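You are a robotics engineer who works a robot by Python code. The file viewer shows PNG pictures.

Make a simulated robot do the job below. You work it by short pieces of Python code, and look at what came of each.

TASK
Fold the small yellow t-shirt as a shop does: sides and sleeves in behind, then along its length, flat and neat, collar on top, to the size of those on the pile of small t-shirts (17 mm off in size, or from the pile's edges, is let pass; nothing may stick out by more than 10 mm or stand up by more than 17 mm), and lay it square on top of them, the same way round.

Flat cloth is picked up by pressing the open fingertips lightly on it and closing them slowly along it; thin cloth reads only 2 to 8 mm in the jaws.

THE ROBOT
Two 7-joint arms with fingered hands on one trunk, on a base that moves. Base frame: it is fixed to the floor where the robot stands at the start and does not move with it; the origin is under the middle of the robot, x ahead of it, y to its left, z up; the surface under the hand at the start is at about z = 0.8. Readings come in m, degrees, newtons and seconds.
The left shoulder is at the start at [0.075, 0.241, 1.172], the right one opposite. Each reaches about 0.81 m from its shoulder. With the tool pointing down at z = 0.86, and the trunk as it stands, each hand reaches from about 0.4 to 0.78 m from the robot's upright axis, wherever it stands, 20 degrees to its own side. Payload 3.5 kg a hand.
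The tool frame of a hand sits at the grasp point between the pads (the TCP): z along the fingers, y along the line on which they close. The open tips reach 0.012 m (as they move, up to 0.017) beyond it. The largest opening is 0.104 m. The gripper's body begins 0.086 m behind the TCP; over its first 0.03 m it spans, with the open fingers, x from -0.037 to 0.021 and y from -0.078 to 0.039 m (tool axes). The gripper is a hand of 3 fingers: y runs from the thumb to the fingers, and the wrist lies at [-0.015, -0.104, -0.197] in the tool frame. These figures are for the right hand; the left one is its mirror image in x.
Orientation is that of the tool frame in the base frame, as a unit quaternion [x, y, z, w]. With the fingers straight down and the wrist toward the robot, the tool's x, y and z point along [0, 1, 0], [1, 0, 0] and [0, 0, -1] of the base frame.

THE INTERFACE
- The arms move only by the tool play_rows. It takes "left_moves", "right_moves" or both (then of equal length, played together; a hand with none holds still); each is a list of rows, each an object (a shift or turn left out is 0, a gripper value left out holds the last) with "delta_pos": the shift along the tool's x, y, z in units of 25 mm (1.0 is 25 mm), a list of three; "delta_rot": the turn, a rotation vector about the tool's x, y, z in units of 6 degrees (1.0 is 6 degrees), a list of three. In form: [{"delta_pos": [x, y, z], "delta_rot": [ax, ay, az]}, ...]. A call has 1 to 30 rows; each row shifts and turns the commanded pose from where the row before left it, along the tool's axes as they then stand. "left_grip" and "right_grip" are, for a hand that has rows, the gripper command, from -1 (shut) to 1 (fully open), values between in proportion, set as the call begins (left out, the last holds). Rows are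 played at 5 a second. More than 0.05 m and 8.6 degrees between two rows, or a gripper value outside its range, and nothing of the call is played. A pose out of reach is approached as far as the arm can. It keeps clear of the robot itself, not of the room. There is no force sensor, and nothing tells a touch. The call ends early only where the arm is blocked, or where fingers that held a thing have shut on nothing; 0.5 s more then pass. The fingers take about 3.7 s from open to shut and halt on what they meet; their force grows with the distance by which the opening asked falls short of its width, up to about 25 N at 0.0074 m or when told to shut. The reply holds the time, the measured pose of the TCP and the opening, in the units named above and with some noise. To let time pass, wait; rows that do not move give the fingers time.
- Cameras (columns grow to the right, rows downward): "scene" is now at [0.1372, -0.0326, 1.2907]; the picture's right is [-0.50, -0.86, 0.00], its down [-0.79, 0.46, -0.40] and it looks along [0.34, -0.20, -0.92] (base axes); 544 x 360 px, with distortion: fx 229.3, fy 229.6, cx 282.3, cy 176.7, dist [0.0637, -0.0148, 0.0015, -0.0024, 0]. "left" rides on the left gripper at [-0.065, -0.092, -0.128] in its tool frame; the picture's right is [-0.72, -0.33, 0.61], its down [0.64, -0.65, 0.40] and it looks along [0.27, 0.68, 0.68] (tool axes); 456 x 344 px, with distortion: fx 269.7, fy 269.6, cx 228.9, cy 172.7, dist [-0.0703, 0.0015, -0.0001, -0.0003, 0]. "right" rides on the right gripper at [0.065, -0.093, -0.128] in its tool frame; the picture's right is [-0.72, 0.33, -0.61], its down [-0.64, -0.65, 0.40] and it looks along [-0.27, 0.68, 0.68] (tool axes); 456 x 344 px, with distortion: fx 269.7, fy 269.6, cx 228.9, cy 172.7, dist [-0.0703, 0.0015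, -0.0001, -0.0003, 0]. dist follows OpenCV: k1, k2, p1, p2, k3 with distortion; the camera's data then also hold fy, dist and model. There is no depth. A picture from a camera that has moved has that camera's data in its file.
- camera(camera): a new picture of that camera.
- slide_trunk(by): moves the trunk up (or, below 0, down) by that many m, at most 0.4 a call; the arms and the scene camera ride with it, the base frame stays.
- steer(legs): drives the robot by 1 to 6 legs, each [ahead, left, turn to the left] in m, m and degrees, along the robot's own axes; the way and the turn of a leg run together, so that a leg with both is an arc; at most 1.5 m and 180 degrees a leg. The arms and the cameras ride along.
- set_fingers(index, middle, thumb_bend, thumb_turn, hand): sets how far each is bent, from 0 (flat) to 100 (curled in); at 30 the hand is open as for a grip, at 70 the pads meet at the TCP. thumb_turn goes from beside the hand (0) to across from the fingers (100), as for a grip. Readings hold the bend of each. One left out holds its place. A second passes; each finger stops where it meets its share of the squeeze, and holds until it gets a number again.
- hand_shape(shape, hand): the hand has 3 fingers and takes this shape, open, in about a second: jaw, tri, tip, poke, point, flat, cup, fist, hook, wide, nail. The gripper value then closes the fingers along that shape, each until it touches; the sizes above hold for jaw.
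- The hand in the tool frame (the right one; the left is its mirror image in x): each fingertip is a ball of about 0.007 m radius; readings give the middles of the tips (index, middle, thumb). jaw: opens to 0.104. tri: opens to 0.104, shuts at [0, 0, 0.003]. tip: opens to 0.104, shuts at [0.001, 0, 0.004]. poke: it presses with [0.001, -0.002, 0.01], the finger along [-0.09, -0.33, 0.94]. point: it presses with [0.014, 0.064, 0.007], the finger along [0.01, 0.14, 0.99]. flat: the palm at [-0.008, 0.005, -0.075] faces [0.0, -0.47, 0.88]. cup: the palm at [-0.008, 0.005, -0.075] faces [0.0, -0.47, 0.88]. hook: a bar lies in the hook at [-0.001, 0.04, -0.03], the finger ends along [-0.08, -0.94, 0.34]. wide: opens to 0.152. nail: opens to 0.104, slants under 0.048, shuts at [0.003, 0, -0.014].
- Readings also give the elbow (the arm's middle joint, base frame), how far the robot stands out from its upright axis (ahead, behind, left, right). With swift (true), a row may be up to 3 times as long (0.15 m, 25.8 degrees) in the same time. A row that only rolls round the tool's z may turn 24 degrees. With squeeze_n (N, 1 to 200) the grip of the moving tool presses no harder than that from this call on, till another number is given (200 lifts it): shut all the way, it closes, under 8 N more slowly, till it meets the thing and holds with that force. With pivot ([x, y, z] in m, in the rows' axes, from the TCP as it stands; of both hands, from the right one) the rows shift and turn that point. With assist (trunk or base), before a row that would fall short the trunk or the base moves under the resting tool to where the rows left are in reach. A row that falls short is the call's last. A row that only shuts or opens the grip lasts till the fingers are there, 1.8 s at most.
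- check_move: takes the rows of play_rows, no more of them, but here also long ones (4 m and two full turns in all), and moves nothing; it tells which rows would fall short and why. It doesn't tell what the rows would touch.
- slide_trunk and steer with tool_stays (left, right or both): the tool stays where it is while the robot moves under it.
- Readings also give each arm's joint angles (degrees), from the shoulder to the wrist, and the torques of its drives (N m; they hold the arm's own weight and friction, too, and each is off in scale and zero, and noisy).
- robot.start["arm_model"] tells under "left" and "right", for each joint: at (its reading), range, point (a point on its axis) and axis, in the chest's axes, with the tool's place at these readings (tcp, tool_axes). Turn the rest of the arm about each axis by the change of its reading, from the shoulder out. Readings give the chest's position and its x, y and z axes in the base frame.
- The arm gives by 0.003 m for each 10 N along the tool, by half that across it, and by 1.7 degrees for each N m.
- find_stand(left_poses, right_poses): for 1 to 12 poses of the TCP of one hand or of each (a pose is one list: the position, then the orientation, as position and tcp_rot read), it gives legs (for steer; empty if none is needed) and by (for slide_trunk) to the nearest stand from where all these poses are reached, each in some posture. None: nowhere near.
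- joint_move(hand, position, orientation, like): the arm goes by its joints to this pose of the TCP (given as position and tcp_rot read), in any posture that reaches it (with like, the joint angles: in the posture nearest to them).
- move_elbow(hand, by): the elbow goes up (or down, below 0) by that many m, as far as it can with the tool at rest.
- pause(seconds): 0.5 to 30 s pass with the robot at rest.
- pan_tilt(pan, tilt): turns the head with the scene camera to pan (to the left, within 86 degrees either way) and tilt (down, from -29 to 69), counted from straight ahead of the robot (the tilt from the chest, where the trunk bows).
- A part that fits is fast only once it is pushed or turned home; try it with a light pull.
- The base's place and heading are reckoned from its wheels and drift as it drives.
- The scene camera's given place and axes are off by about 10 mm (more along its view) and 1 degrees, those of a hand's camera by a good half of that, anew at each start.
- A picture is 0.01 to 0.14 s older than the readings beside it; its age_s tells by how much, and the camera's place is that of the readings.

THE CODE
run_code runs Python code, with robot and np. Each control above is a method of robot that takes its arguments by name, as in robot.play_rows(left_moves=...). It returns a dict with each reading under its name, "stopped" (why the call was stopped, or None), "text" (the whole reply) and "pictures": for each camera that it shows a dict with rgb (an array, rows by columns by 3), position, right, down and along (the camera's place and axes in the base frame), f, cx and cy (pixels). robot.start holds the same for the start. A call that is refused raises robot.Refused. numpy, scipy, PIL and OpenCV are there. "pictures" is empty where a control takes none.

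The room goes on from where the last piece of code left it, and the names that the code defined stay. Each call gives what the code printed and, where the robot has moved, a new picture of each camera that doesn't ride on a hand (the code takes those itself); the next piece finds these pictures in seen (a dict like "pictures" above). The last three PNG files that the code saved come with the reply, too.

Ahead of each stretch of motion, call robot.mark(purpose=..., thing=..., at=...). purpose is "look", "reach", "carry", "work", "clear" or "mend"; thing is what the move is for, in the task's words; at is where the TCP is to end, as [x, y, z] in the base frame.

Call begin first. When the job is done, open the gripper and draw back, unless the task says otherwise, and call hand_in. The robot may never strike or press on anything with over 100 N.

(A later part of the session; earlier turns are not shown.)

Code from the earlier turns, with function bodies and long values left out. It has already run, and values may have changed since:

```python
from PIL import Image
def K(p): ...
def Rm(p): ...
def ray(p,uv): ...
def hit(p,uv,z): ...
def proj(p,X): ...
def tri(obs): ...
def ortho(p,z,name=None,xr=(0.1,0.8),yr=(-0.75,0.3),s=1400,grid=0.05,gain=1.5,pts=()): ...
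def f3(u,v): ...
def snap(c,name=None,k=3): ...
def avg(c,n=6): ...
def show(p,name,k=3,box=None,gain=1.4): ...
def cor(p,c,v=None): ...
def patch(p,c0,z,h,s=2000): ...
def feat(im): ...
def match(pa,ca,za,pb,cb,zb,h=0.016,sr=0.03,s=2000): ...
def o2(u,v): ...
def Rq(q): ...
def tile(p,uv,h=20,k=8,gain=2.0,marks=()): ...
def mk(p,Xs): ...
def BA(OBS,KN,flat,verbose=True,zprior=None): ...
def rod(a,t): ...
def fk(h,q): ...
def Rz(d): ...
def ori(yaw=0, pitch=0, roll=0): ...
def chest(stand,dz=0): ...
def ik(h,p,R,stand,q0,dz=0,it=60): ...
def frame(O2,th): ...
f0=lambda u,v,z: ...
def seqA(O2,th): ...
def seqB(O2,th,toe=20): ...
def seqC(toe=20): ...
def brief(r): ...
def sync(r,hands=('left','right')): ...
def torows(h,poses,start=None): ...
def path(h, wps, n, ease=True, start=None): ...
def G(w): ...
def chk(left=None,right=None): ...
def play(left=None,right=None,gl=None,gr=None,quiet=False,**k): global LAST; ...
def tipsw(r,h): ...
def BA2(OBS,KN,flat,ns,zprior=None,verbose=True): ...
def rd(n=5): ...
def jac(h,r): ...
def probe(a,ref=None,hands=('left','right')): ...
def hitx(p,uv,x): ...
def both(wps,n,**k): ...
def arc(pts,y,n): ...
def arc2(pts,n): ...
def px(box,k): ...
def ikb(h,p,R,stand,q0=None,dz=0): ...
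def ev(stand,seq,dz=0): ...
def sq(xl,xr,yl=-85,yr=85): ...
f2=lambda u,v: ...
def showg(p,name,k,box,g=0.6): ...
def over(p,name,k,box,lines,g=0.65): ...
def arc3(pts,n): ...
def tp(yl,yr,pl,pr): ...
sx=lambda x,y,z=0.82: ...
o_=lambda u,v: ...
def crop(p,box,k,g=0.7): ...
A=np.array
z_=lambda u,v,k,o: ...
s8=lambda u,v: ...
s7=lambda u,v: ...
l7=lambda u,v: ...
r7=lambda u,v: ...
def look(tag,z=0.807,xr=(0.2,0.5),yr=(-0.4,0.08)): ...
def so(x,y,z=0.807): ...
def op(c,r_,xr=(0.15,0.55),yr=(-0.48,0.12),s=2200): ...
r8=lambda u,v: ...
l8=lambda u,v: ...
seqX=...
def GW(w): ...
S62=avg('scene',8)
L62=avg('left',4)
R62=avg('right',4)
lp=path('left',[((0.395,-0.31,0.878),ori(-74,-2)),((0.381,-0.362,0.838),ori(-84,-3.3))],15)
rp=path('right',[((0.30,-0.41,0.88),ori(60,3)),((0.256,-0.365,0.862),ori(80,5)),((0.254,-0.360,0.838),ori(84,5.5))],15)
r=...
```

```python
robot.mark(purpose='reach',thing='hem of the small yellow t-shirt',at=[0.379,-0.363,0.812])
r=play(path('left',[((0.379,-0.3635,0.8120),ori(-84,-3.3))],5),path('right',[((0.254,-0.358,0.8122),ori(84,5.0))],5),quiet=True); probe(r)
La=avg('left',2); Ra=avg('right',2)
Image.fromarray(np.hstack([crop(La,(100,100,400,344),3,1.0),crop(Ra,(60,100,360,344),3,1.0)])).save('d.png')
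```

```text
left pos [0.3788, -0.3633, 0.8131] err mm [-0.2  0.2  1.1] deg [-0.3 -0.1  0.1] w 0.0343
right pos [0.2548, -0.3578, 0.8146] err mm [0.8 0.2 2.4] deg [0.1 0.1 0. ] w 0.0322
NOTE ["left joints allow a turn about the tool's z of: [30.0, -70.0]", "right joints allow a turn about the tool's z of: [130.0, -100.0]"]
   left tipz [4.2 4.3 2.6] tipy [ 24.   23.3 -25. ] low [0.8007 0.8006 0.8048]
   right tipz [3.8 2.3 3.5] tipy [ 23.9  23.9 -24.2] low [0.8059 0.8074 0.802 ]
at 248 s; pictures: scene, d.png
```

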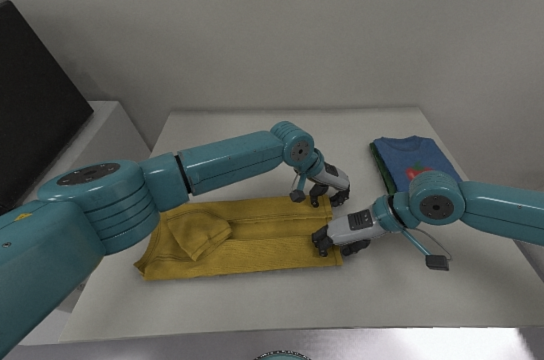

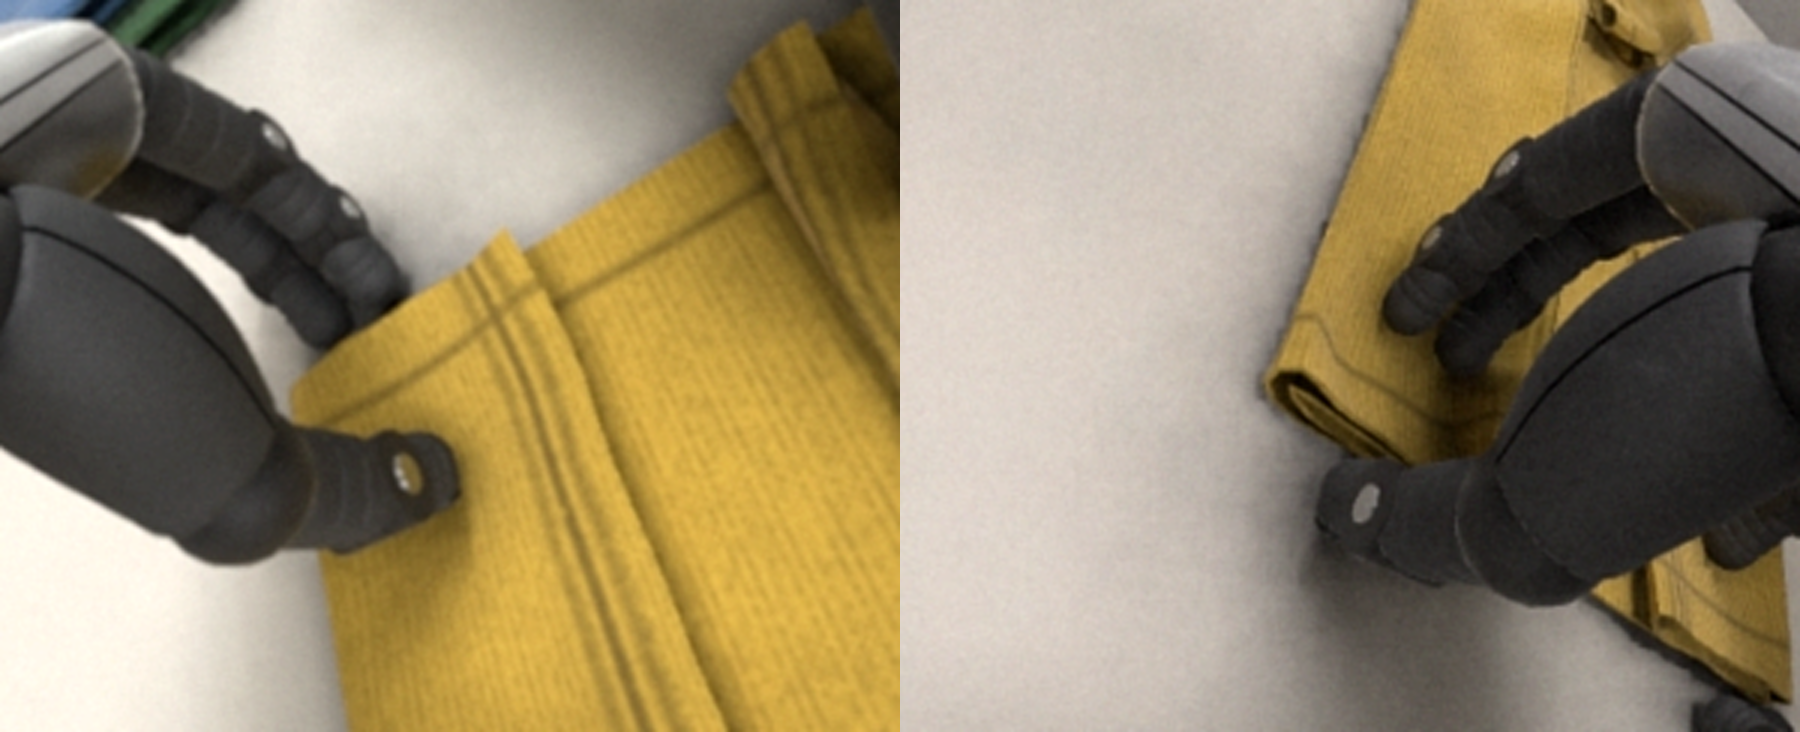

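```python
lp=path('left',[((0.379,-0.360,0.8115),ori(-84,-7))],4,ease=False); lp+=[lp[-1]]*3
rp=path('right',[((0.254,-0.354,0.8122),ori(84,8.5))],4,ease=False); rp+=[rp[-1]]*3
r=play(lp,rp,gl=-1,gr=-1,quiet=True); probe(r)
Lb=avg('left',2); Rb=avg('right',2)
robot.mark(purpose='work',thing='hem of the small yellow t-shirt',at=[0.379,-0.352,0.855])
r=play(path('left',[((0.379,-0.352,0.855),ori(-84,-5))],5),path('right',[((0.254,-0.349,0.855),ori(84,7))],5),quiet=True)
Lc=avg('left',3); Rc=avg('right',3); S64=avg('scene',6)
Image.fromarray(np.vstack([np.hstack([crop(q,(60,60,456,344),2,1.0) for q in (Lb,Lc)]),np.hstack([crop(q,(60,60,456,344),2,1.0) for q in (Rb,Rc)])])).save('e.png')
ortho(cor(S64,'scene'),0.807,'a.png',xr=(0.15,0.55),yr=(-0.48,0.12),s=2200)
```

```text
left pos [0.3789, -0.3603, 0.8134] err mm [-0.1 -0.3  1.9] deg [-0.3 -0.3  0.2] w 0.0
right pos [0.2544, -0.353, 0.8148] err mm [0.4 1.  2.6] deg [ 0.1 -0.1  0.1] w 0.0
NOTE ["left joints allow a turn about the tool's z of: [20.0, -70.0]", "right joints allow a turn about the tool's z of: [120.0, -100.0]"]
   left tipz [4.1 5.4 3.7] tipy [  6.2   1.4 -13.8] low [0.8016 0.8009 0.8043]
   right tipz [4.4 2.9 3.8] tipy [ 1.2  2.3 -9.8] low [0.8036 0.8053 0.8026]
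left pos [0.3788, -0.3511, 0.8551] err mm [-0.2  0.9  0.1] deg [ 0.1 -0.1  0.1] w 0.0
right pos [0.2549, -0.3485, 0.8562] err mm [0.9 0.5 1.2] deg [ 0.3 -0.1  0.1] w 0.0
NOTE ["left joints allow a turn about the tool's z of: [30.0, -70.0]", "right joints allow a turn about the tool's z of: [50.0, -100.0]"]
at 253 s; pictures: scene, e.png, a.png
```

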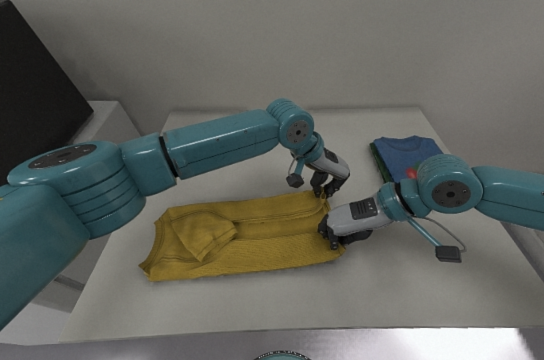

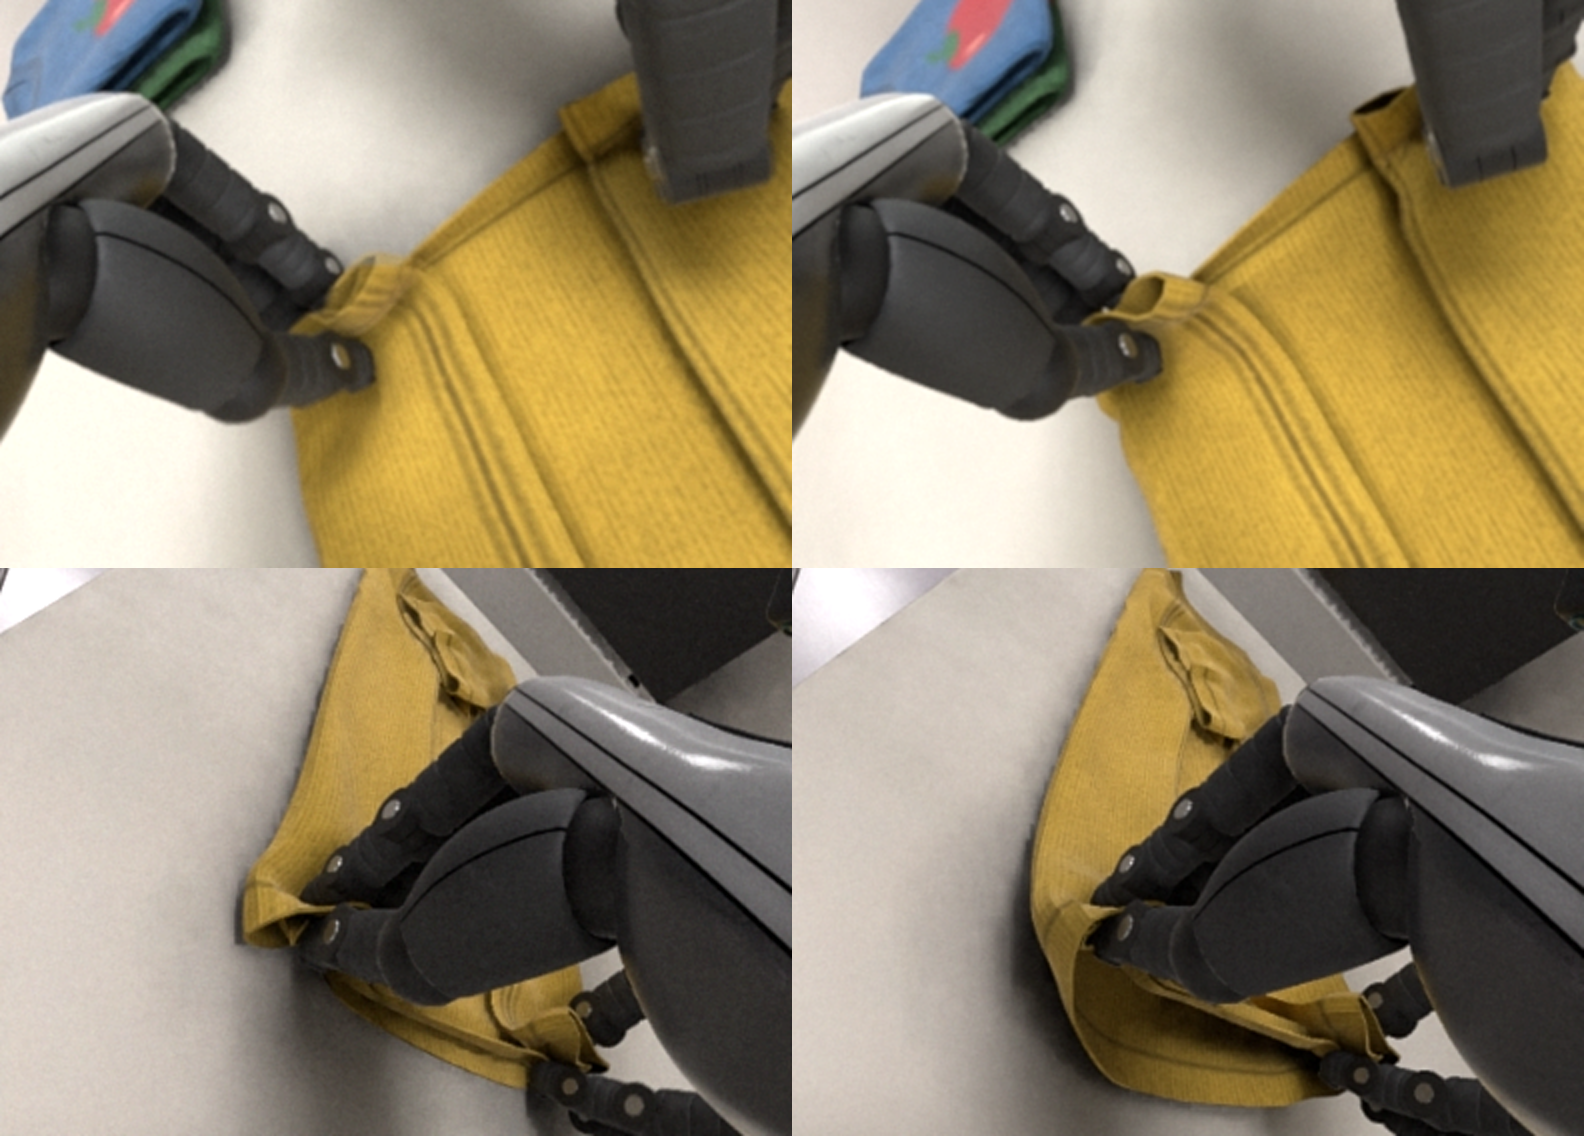

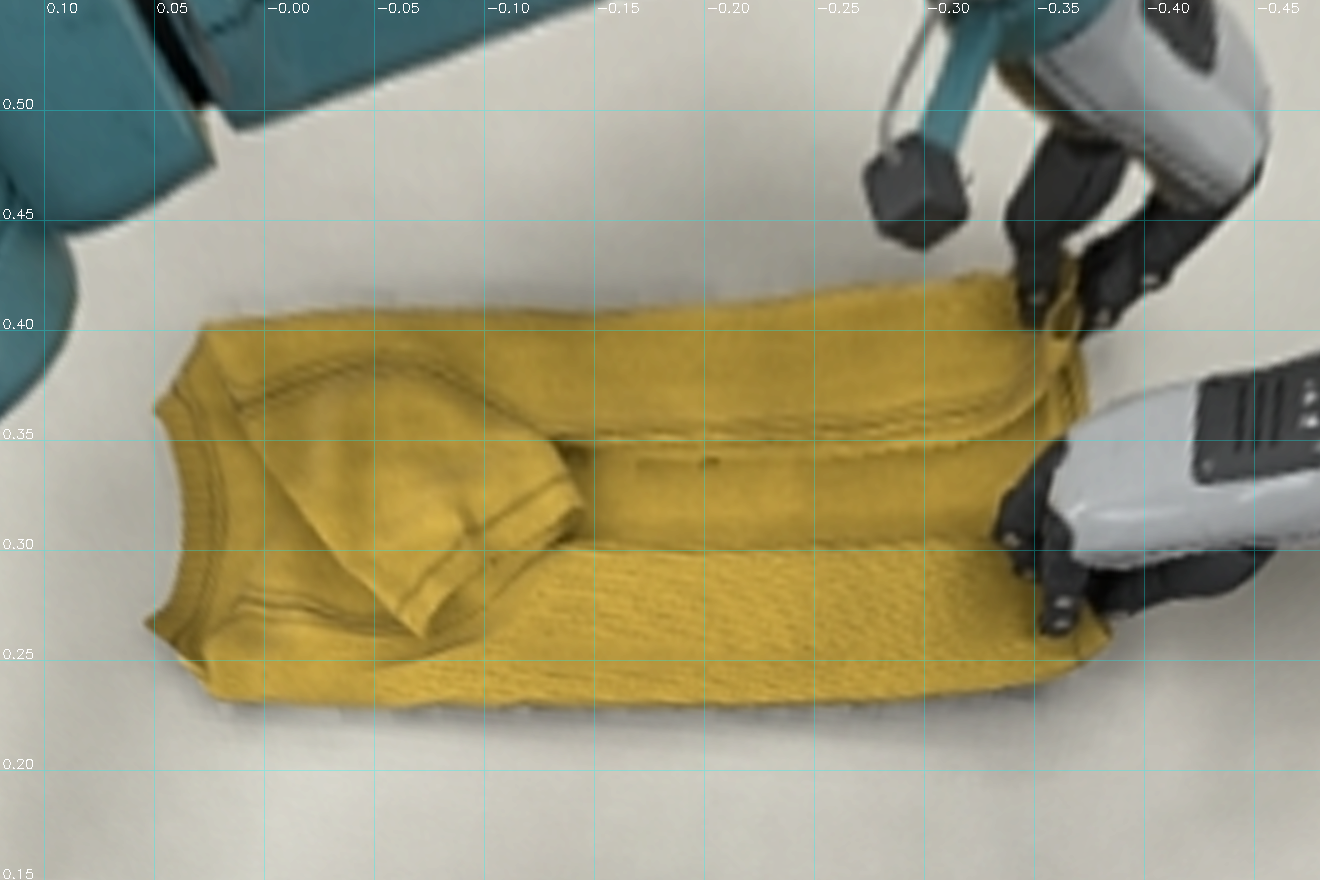

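```python
a=ortho(cor(Rb,'right'),0.803,None,xr=(0.20,0.43),yr=(-0.43,-0.30),s=4000,grid=0.01,gain=1.6)
b=ortho(cor(Rc,'right'),0.803,None,xr=(0.20,0.43),yr=(-0.43,-0.30),s=4000,grid=0.01,gain=1.6)
n=min(len(a),len(b)); Image.fromarray(np.hstack([a[:n],b[:n]])).save('c.png')
Image.fromarray(np.vstack([crop(q,(170,190,400,344),5,0.7) for q in (Rb,Rc)])).save('d.png')
```

```text
at 253 s; pictures: c.png, d.png
```

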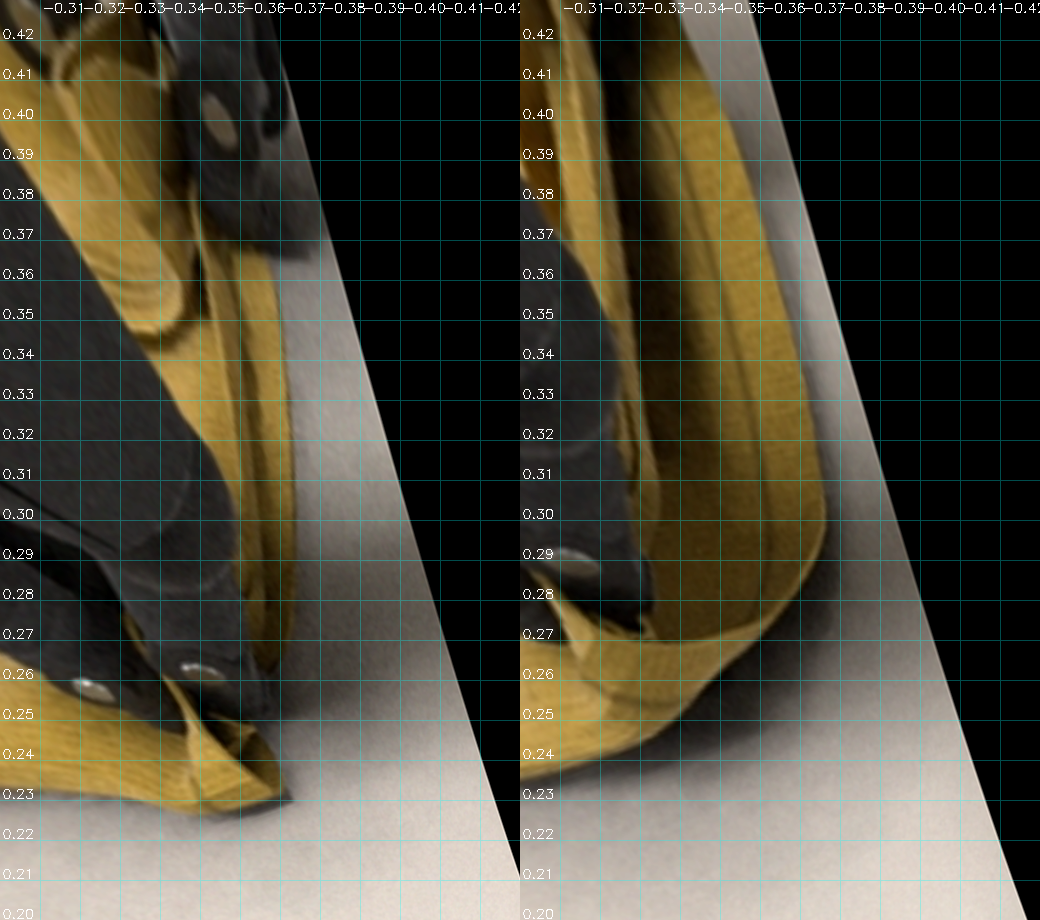

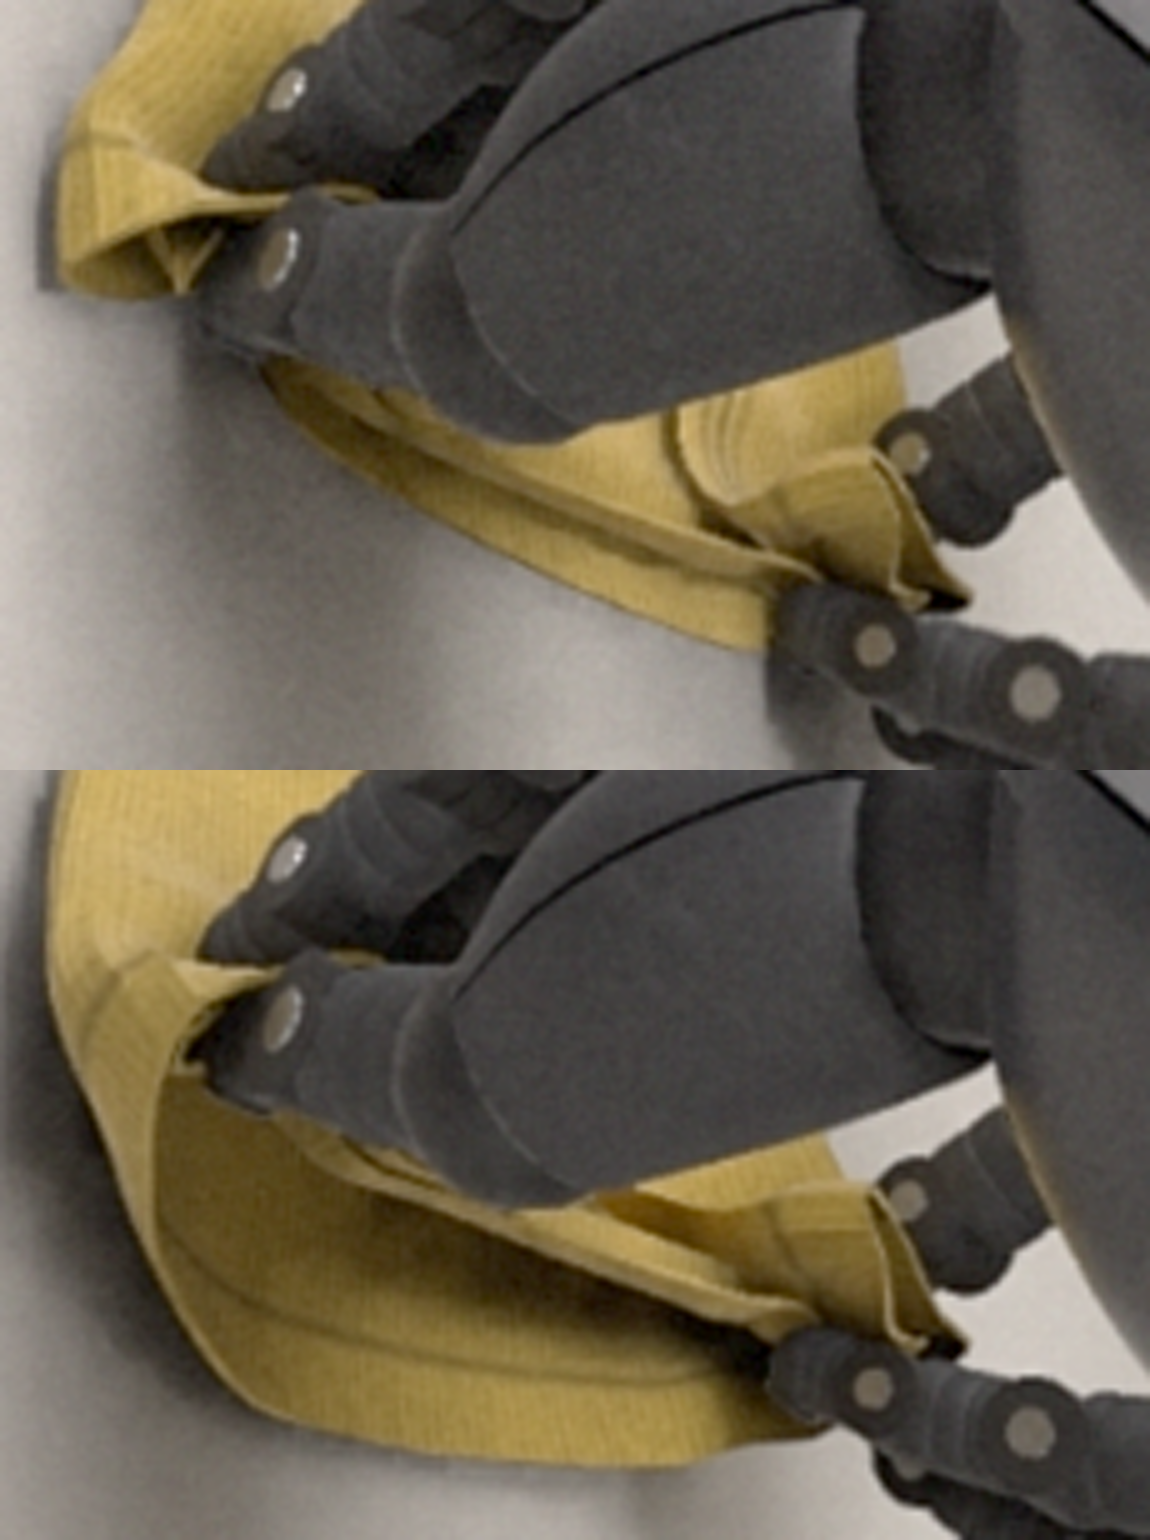

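```python
robot.mark(purpose='mend',thing='hem of the small yellow t-shirt',at=[0.379,-0.366,0.818])
r=play(path('left',[((0.380,-0.364,0.8175),ori(-84,-4))],6),path('right',[((0.253,-0.358,0.8185),ori(84,5))],6),quiet=True)
lp=arc3([(0.380,-0.364,0.8175,-84,-4),(0.380,-0.364,0.822,-84,-3),(0.380,-0.361,0.832,-84,-2),(0.380,-0.356,0.838,-84,-1)],6)
rp=arc3([(0.253,-0.358,0.8185,84,5),(0.253,-0.358,0.823,84,4),(0.253,-0.355,0.833,84,3),(0.253,-0.350,0.838,84,2)],6)
r=play(lp,rp,gl=GW(0.034),gr=GW(0.034),quiet=True); probe(r)
L65=avg('left',4); R65=avg('right',4); S65=avg('scene',6)
Image.fromarray(np.hstack([crop(L65,(100,60,456,344),2,1.0),crop(R65,(100,60,456,344),2,0.8)])).save('b.png')
a=ortho(cor(L65,'left'),0.806,None,xr=(0.30,0.45),yr=(-0.43,-0.28),s=5000,grid=0.01,gain=1.0,pts=list(tipsw(r,'left')))
b=ortho(cor(R65,'right'),0.804,None,xr=(0.19,0.34),yr=(-0.43,-0.28),s=5000,grid=0.01,gain=1.3,pts=list(tipsw(r,'right')))
n=min(len(a),len(b)); Image.fromarray(np.hstack([a[:n],b[:n]])).save('c.png')
ortho(cor(S65,'scene'),0.807,'a.png',xr=(0.15,0.55),yr=(-0.48,0.12),s=2200)
```

```text
left pos [0.3798, -0.3634, 0.8173] err mm [-0.2  0.6 -0.2] deg [ 0.  -0.2  0.1] w 0.0
right pos [0.2541, -0.3572, 0.8197] err mm [1.1 0.8 1.2] deg [0.3 0.  0. ] w 0.0
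NOTE ["left joints allow a turn about the tool's z of: [30.0, -60.0]", "right joints allow a turn about the tool's z of: [110.0, -100.0]"]
left pos [0.3792, -0.3554, 0.8383] err mm [-0.8  0.6  0.3] deg [-0.1 -0.1  0.1] w 0.0336
right pos [0.2537, -0.3496, 0.8388] err mm [0.7 0.4 0.8] deg [-0.1 -0.2  0. ] w 0.0341
NOTE ["left joints allow a turn about the tool's z of: [30.0, -60.0]", "right joints allow a turn about the tool's z of: [100.0, -90.0]"]
   left tipz [4.1 4.5 3.6] tipy [ 24.2  23.1 -25.1] low [0.8268 0.8264 0.8281]
   right tipz [3.9 3.7 2.9] tipy [ 23.8  24.2 -24.9] low [0.8287 0.829  0.828 ]
at 260 s; pictures: scene, b.png, c.png, a.png
```

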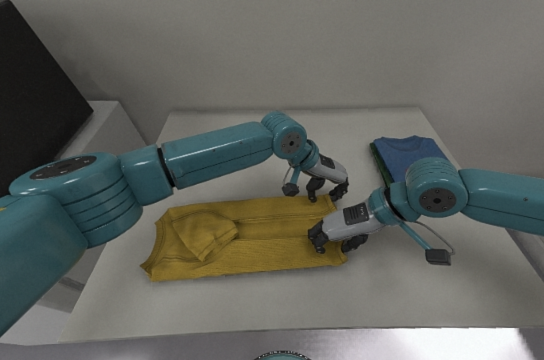

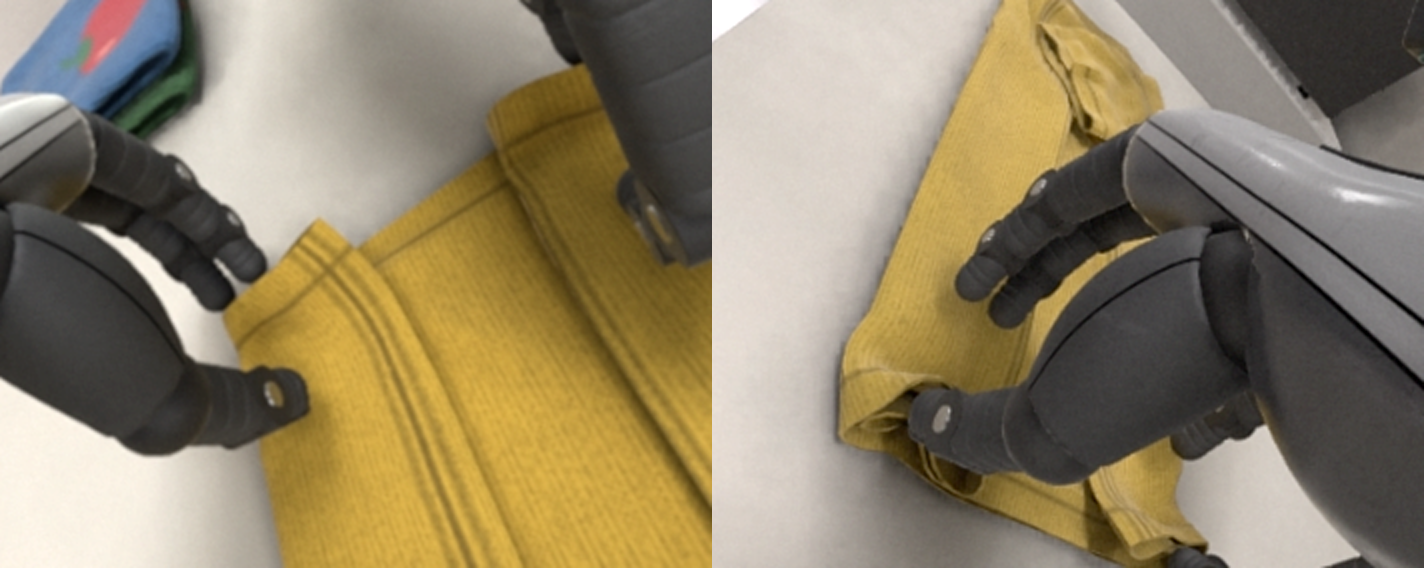

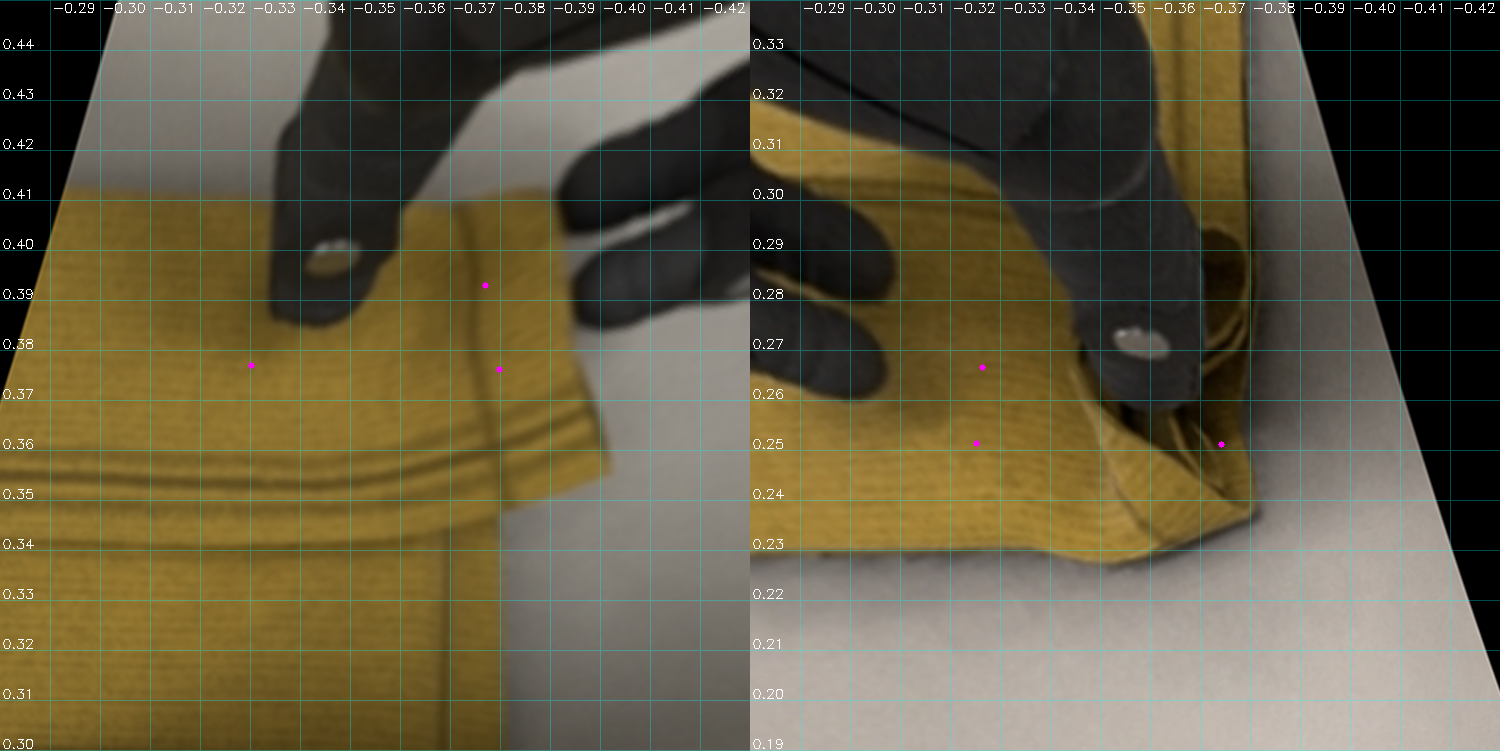

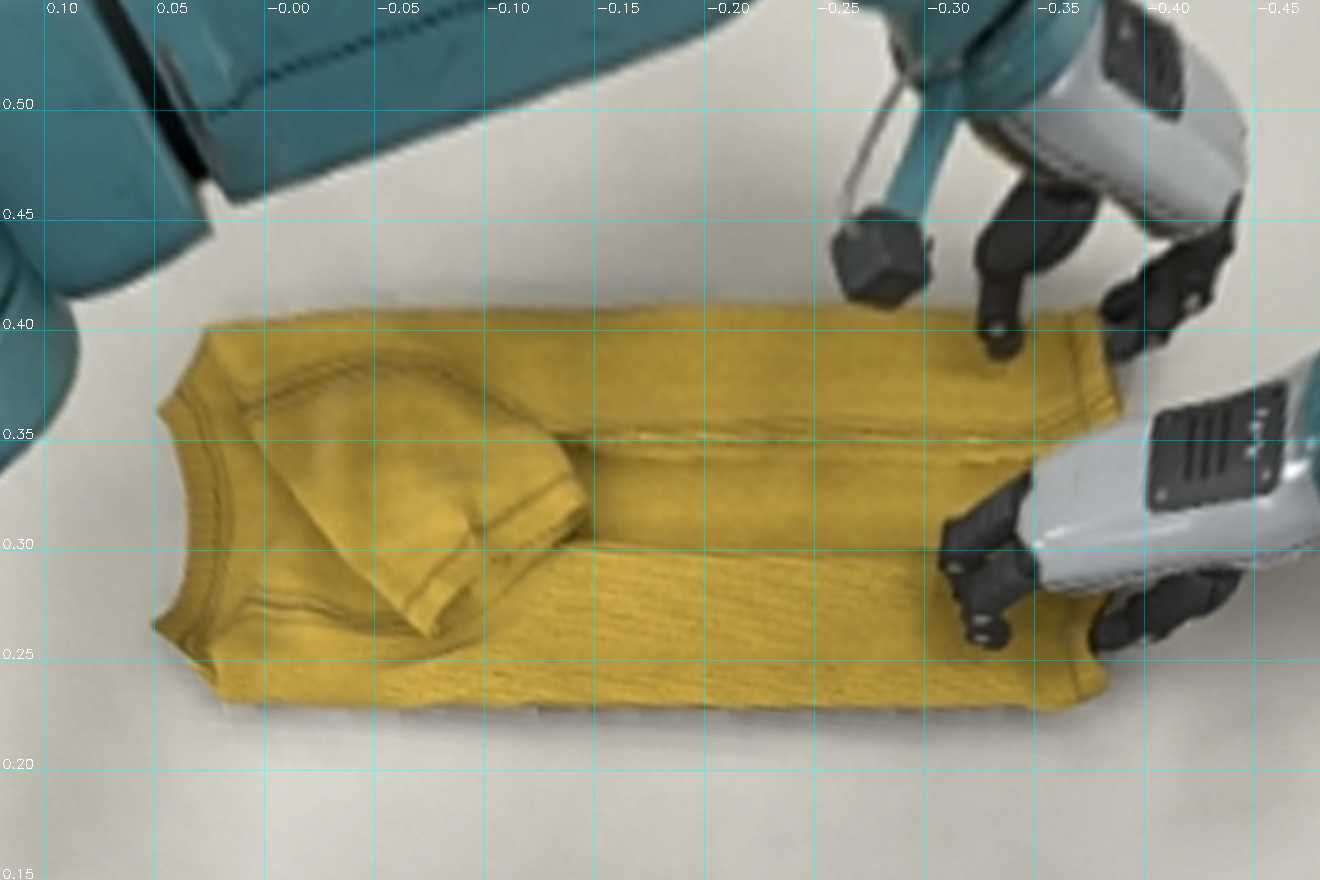

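```python
lp=arc3([(0.380,-0.356,0.838,-84,-1),(0.380,-0.353,0.846,-84,0),(0.380,-0.343,0.844,-84,0),(0.380,-0.344,0.828,-84,0),(0.380,-0.3465,0.8140,-84,0)],9)
rp=arc3([(0.253,-0.350,0.838,84,2),(0.253,-0.348,0.847,84,2),(0.253,-0.339,0.845,84,2),(0.253,-0.340,0.829,84,2),(0.253,-0.3440,0.8138,84,2)],9)
r=play(lp,rp,quiet=True); probe(r)
La=avg('left',3); Ra=avg('right',3)
Image.fromarray(np.hstack([crop(La,(100,100,400,344),3,1.0),crop(Ra,(100,100,400,344),3,0.7)])).save('d.png')
```

```text
left pos [0.3795, -0.3456, 0.8154] err mm [-0.5  0.9  1.4] deg [0.1 0.1 0.1] w 0.0334
right pos [0.2541, -0.3433, 0.8162] err mm [1.1 0.7 2.4] deg [-0.1 -0.2  0. ] w 0.0341
NOTE ["left joints allow a turn about the tool's z of: [30.0, -70.0]", "right joints allow a turn about the tool's z of: [130.0, -100.0]"]
   left tipz [4.1 4.5 3.6] tipy [ 24.2  23.1 -25.1] low [0.8043 0.8038 0.8049]
   right tipz [3.9 3.7 2.6] tipy [ 23.8  24.2 -24.4] low [0.8061 0.8064 0.8058]
at 265 s; pictures: scene, d.png
```

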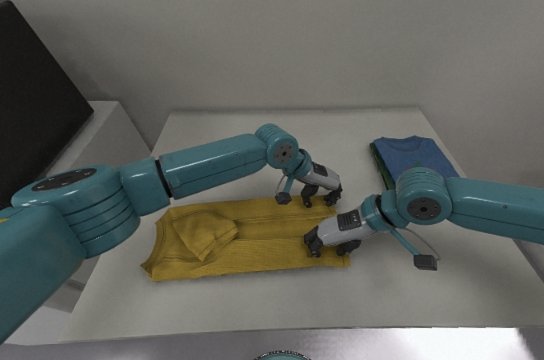

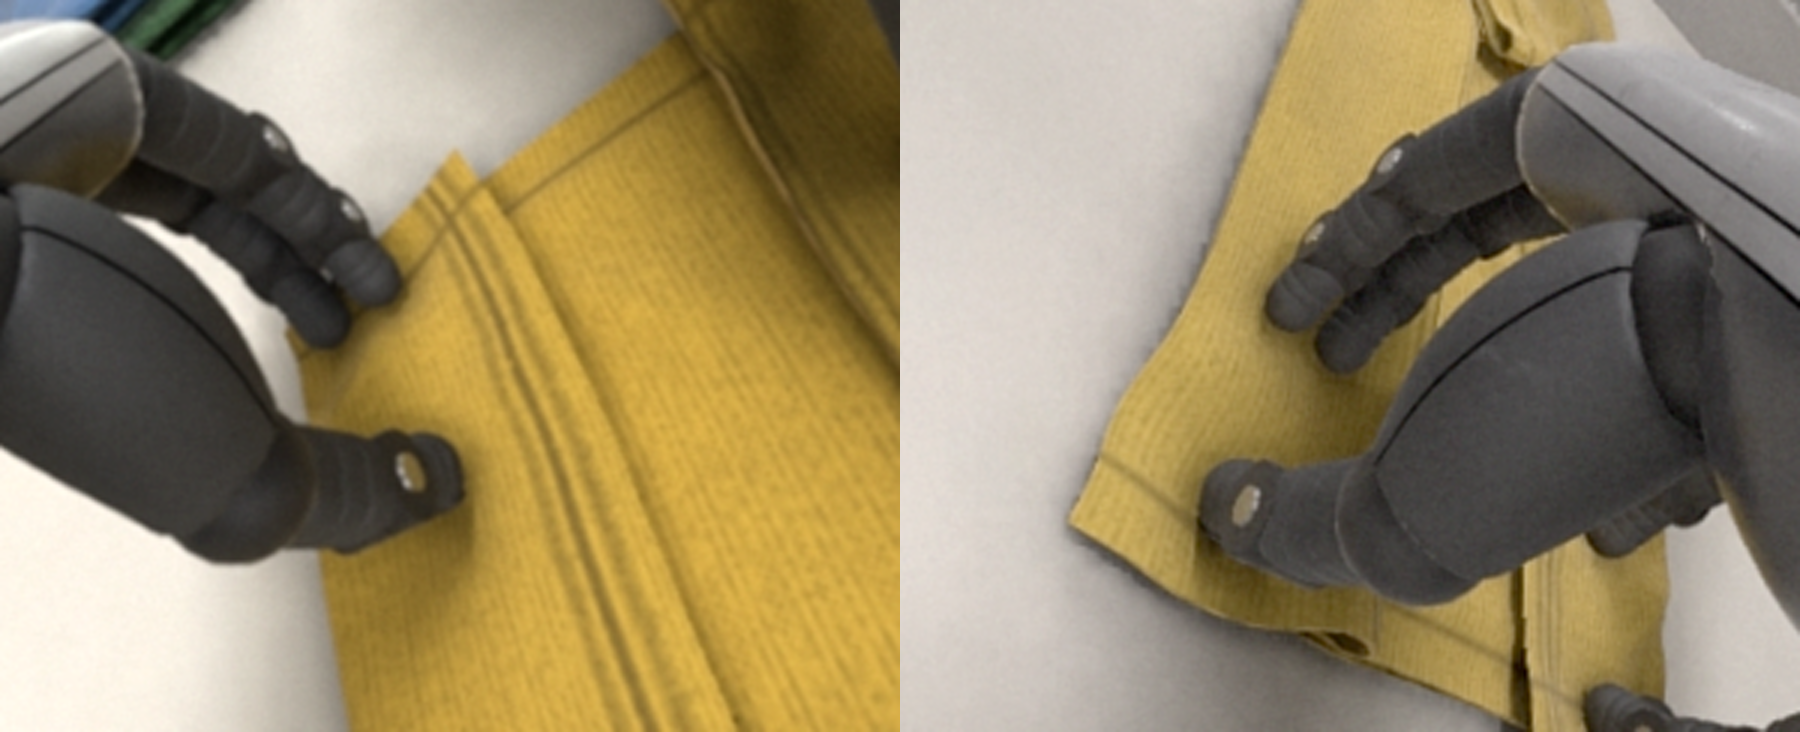

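```python
lp=[(np.array([0.380,-0.3465,0.8140]),ori(-84,0))]*7; rp=[(np.array([0.253,-0.344,0.8138]),ori(84,2))]*7
r=play(lp,rp,gl=-1,gr=-1,quiet=True); probe(r)
Lb=avg('left',2); Rb=avg('right',2)
robot.mark(purpose='work',thing='hem of the small yellow t-shirt',at=[0.380,-0.339,0.858])
r=play(path('left',[((0.380,-0.339,0.858),ori(-84,0))],5),path('right',[((0.253,-0.3365,0.857),ori(84,2))],5),quiet=True)
Lc=avg('left',3); Rc=avg('right',3); S66=avg('scene',6)
Image.fromarray(np.vstack([np.hstack([crop(q,(60,60,456,344),2,1.0) for q in (Lb,Lc)]),np.hstack([crop(q,(60,60,456,344),2,0.8) for q in (Rb,Rc)])])).save('e.png')
ortho(cor(S66,'scene'),0.807,'a.png',xr=(0.15,0.55),yr=(-0.48,0.12),s=2200)
```

```text
left pos [0.3792, -0.3462, 0.8163] err mm [-0.8  0.3  2.3] deg [ 0.  0. -0.] w 0.0
right pos [0.2545, -0.3432, 0.8171] err mm [1.5 0.8 3.3] deg [ 0.1 -0.1  0. ] w 0.0
NOTE ["left joints allow a turn about the tool's z of: [30.0, -70.0]", "right joints allow a turn about the tool's z of: [130.0, -100.0]"]
   left tipz [4.6 3.9 4.2] tipy [  4.2   2.9 -10.1] low [0.8047 0.8054 0.8051]
   right tipz [4.2 5.4 3.8] tipy [  3.6   2.7 -12.2] low [0.806  0.8048 0.8059]
left pos [0.3796, -0.3377, 0.8581] err mm [-0.4  1.3  0.1] deg [0.1 0.1 0.1] w 0.0
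right pos [0.2542, -0.3362, 0.8576] err mm [1.2 0.3 0.6] deg [-0.   0.1  0. ] w 0.0
NOTE ["left joints allow a turn about the tool's z of: [40.0, -70.0]", "right joints allow a turn about the tool's z of: [50.0, -100.0]"]
at 270 s; pictures: scene, e.png, a.png
```

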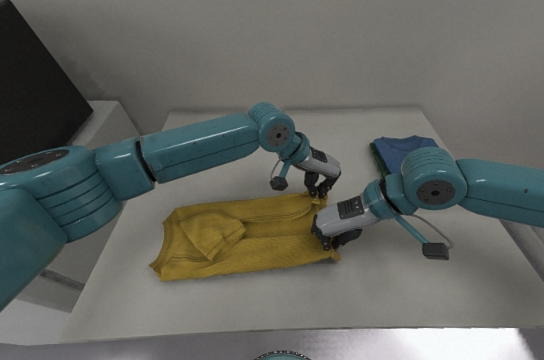

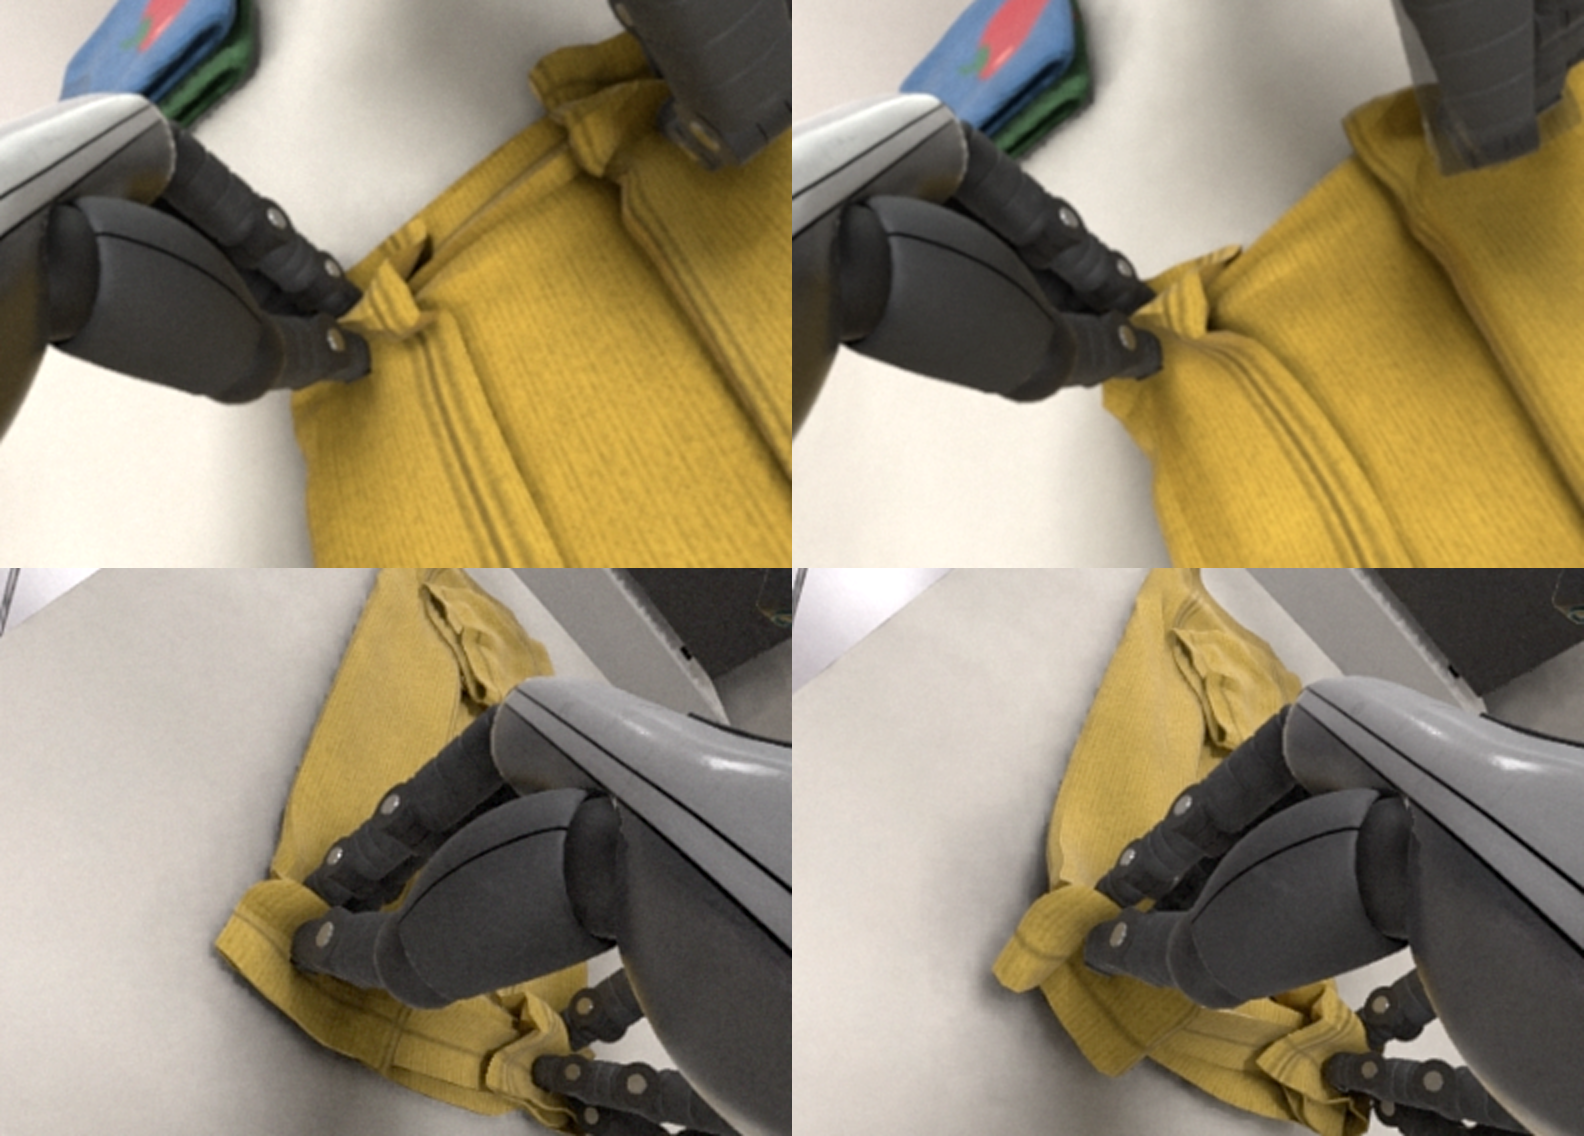

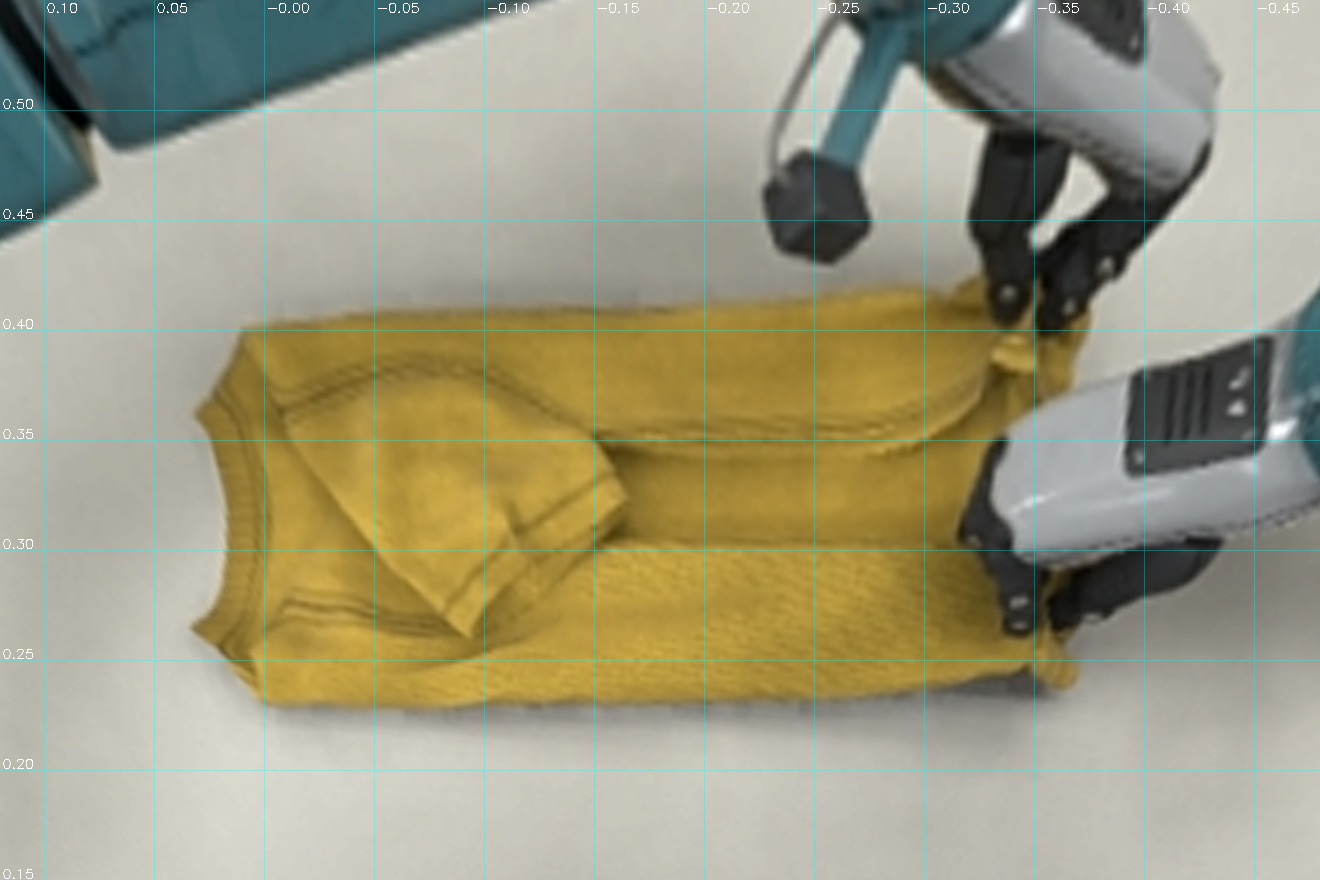

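```python
Rc=avg('right',6); Lc=avg('left',4)
Image.fromarray(crop(Rc,(130,170,380,344),6,0.6)).save('d.png')
Image.fromarray(crop(Lc,(170,60,456,300),4,0.9)).save('e.png')
```

```text
at 270 s; pictures: d.png, e.png
```

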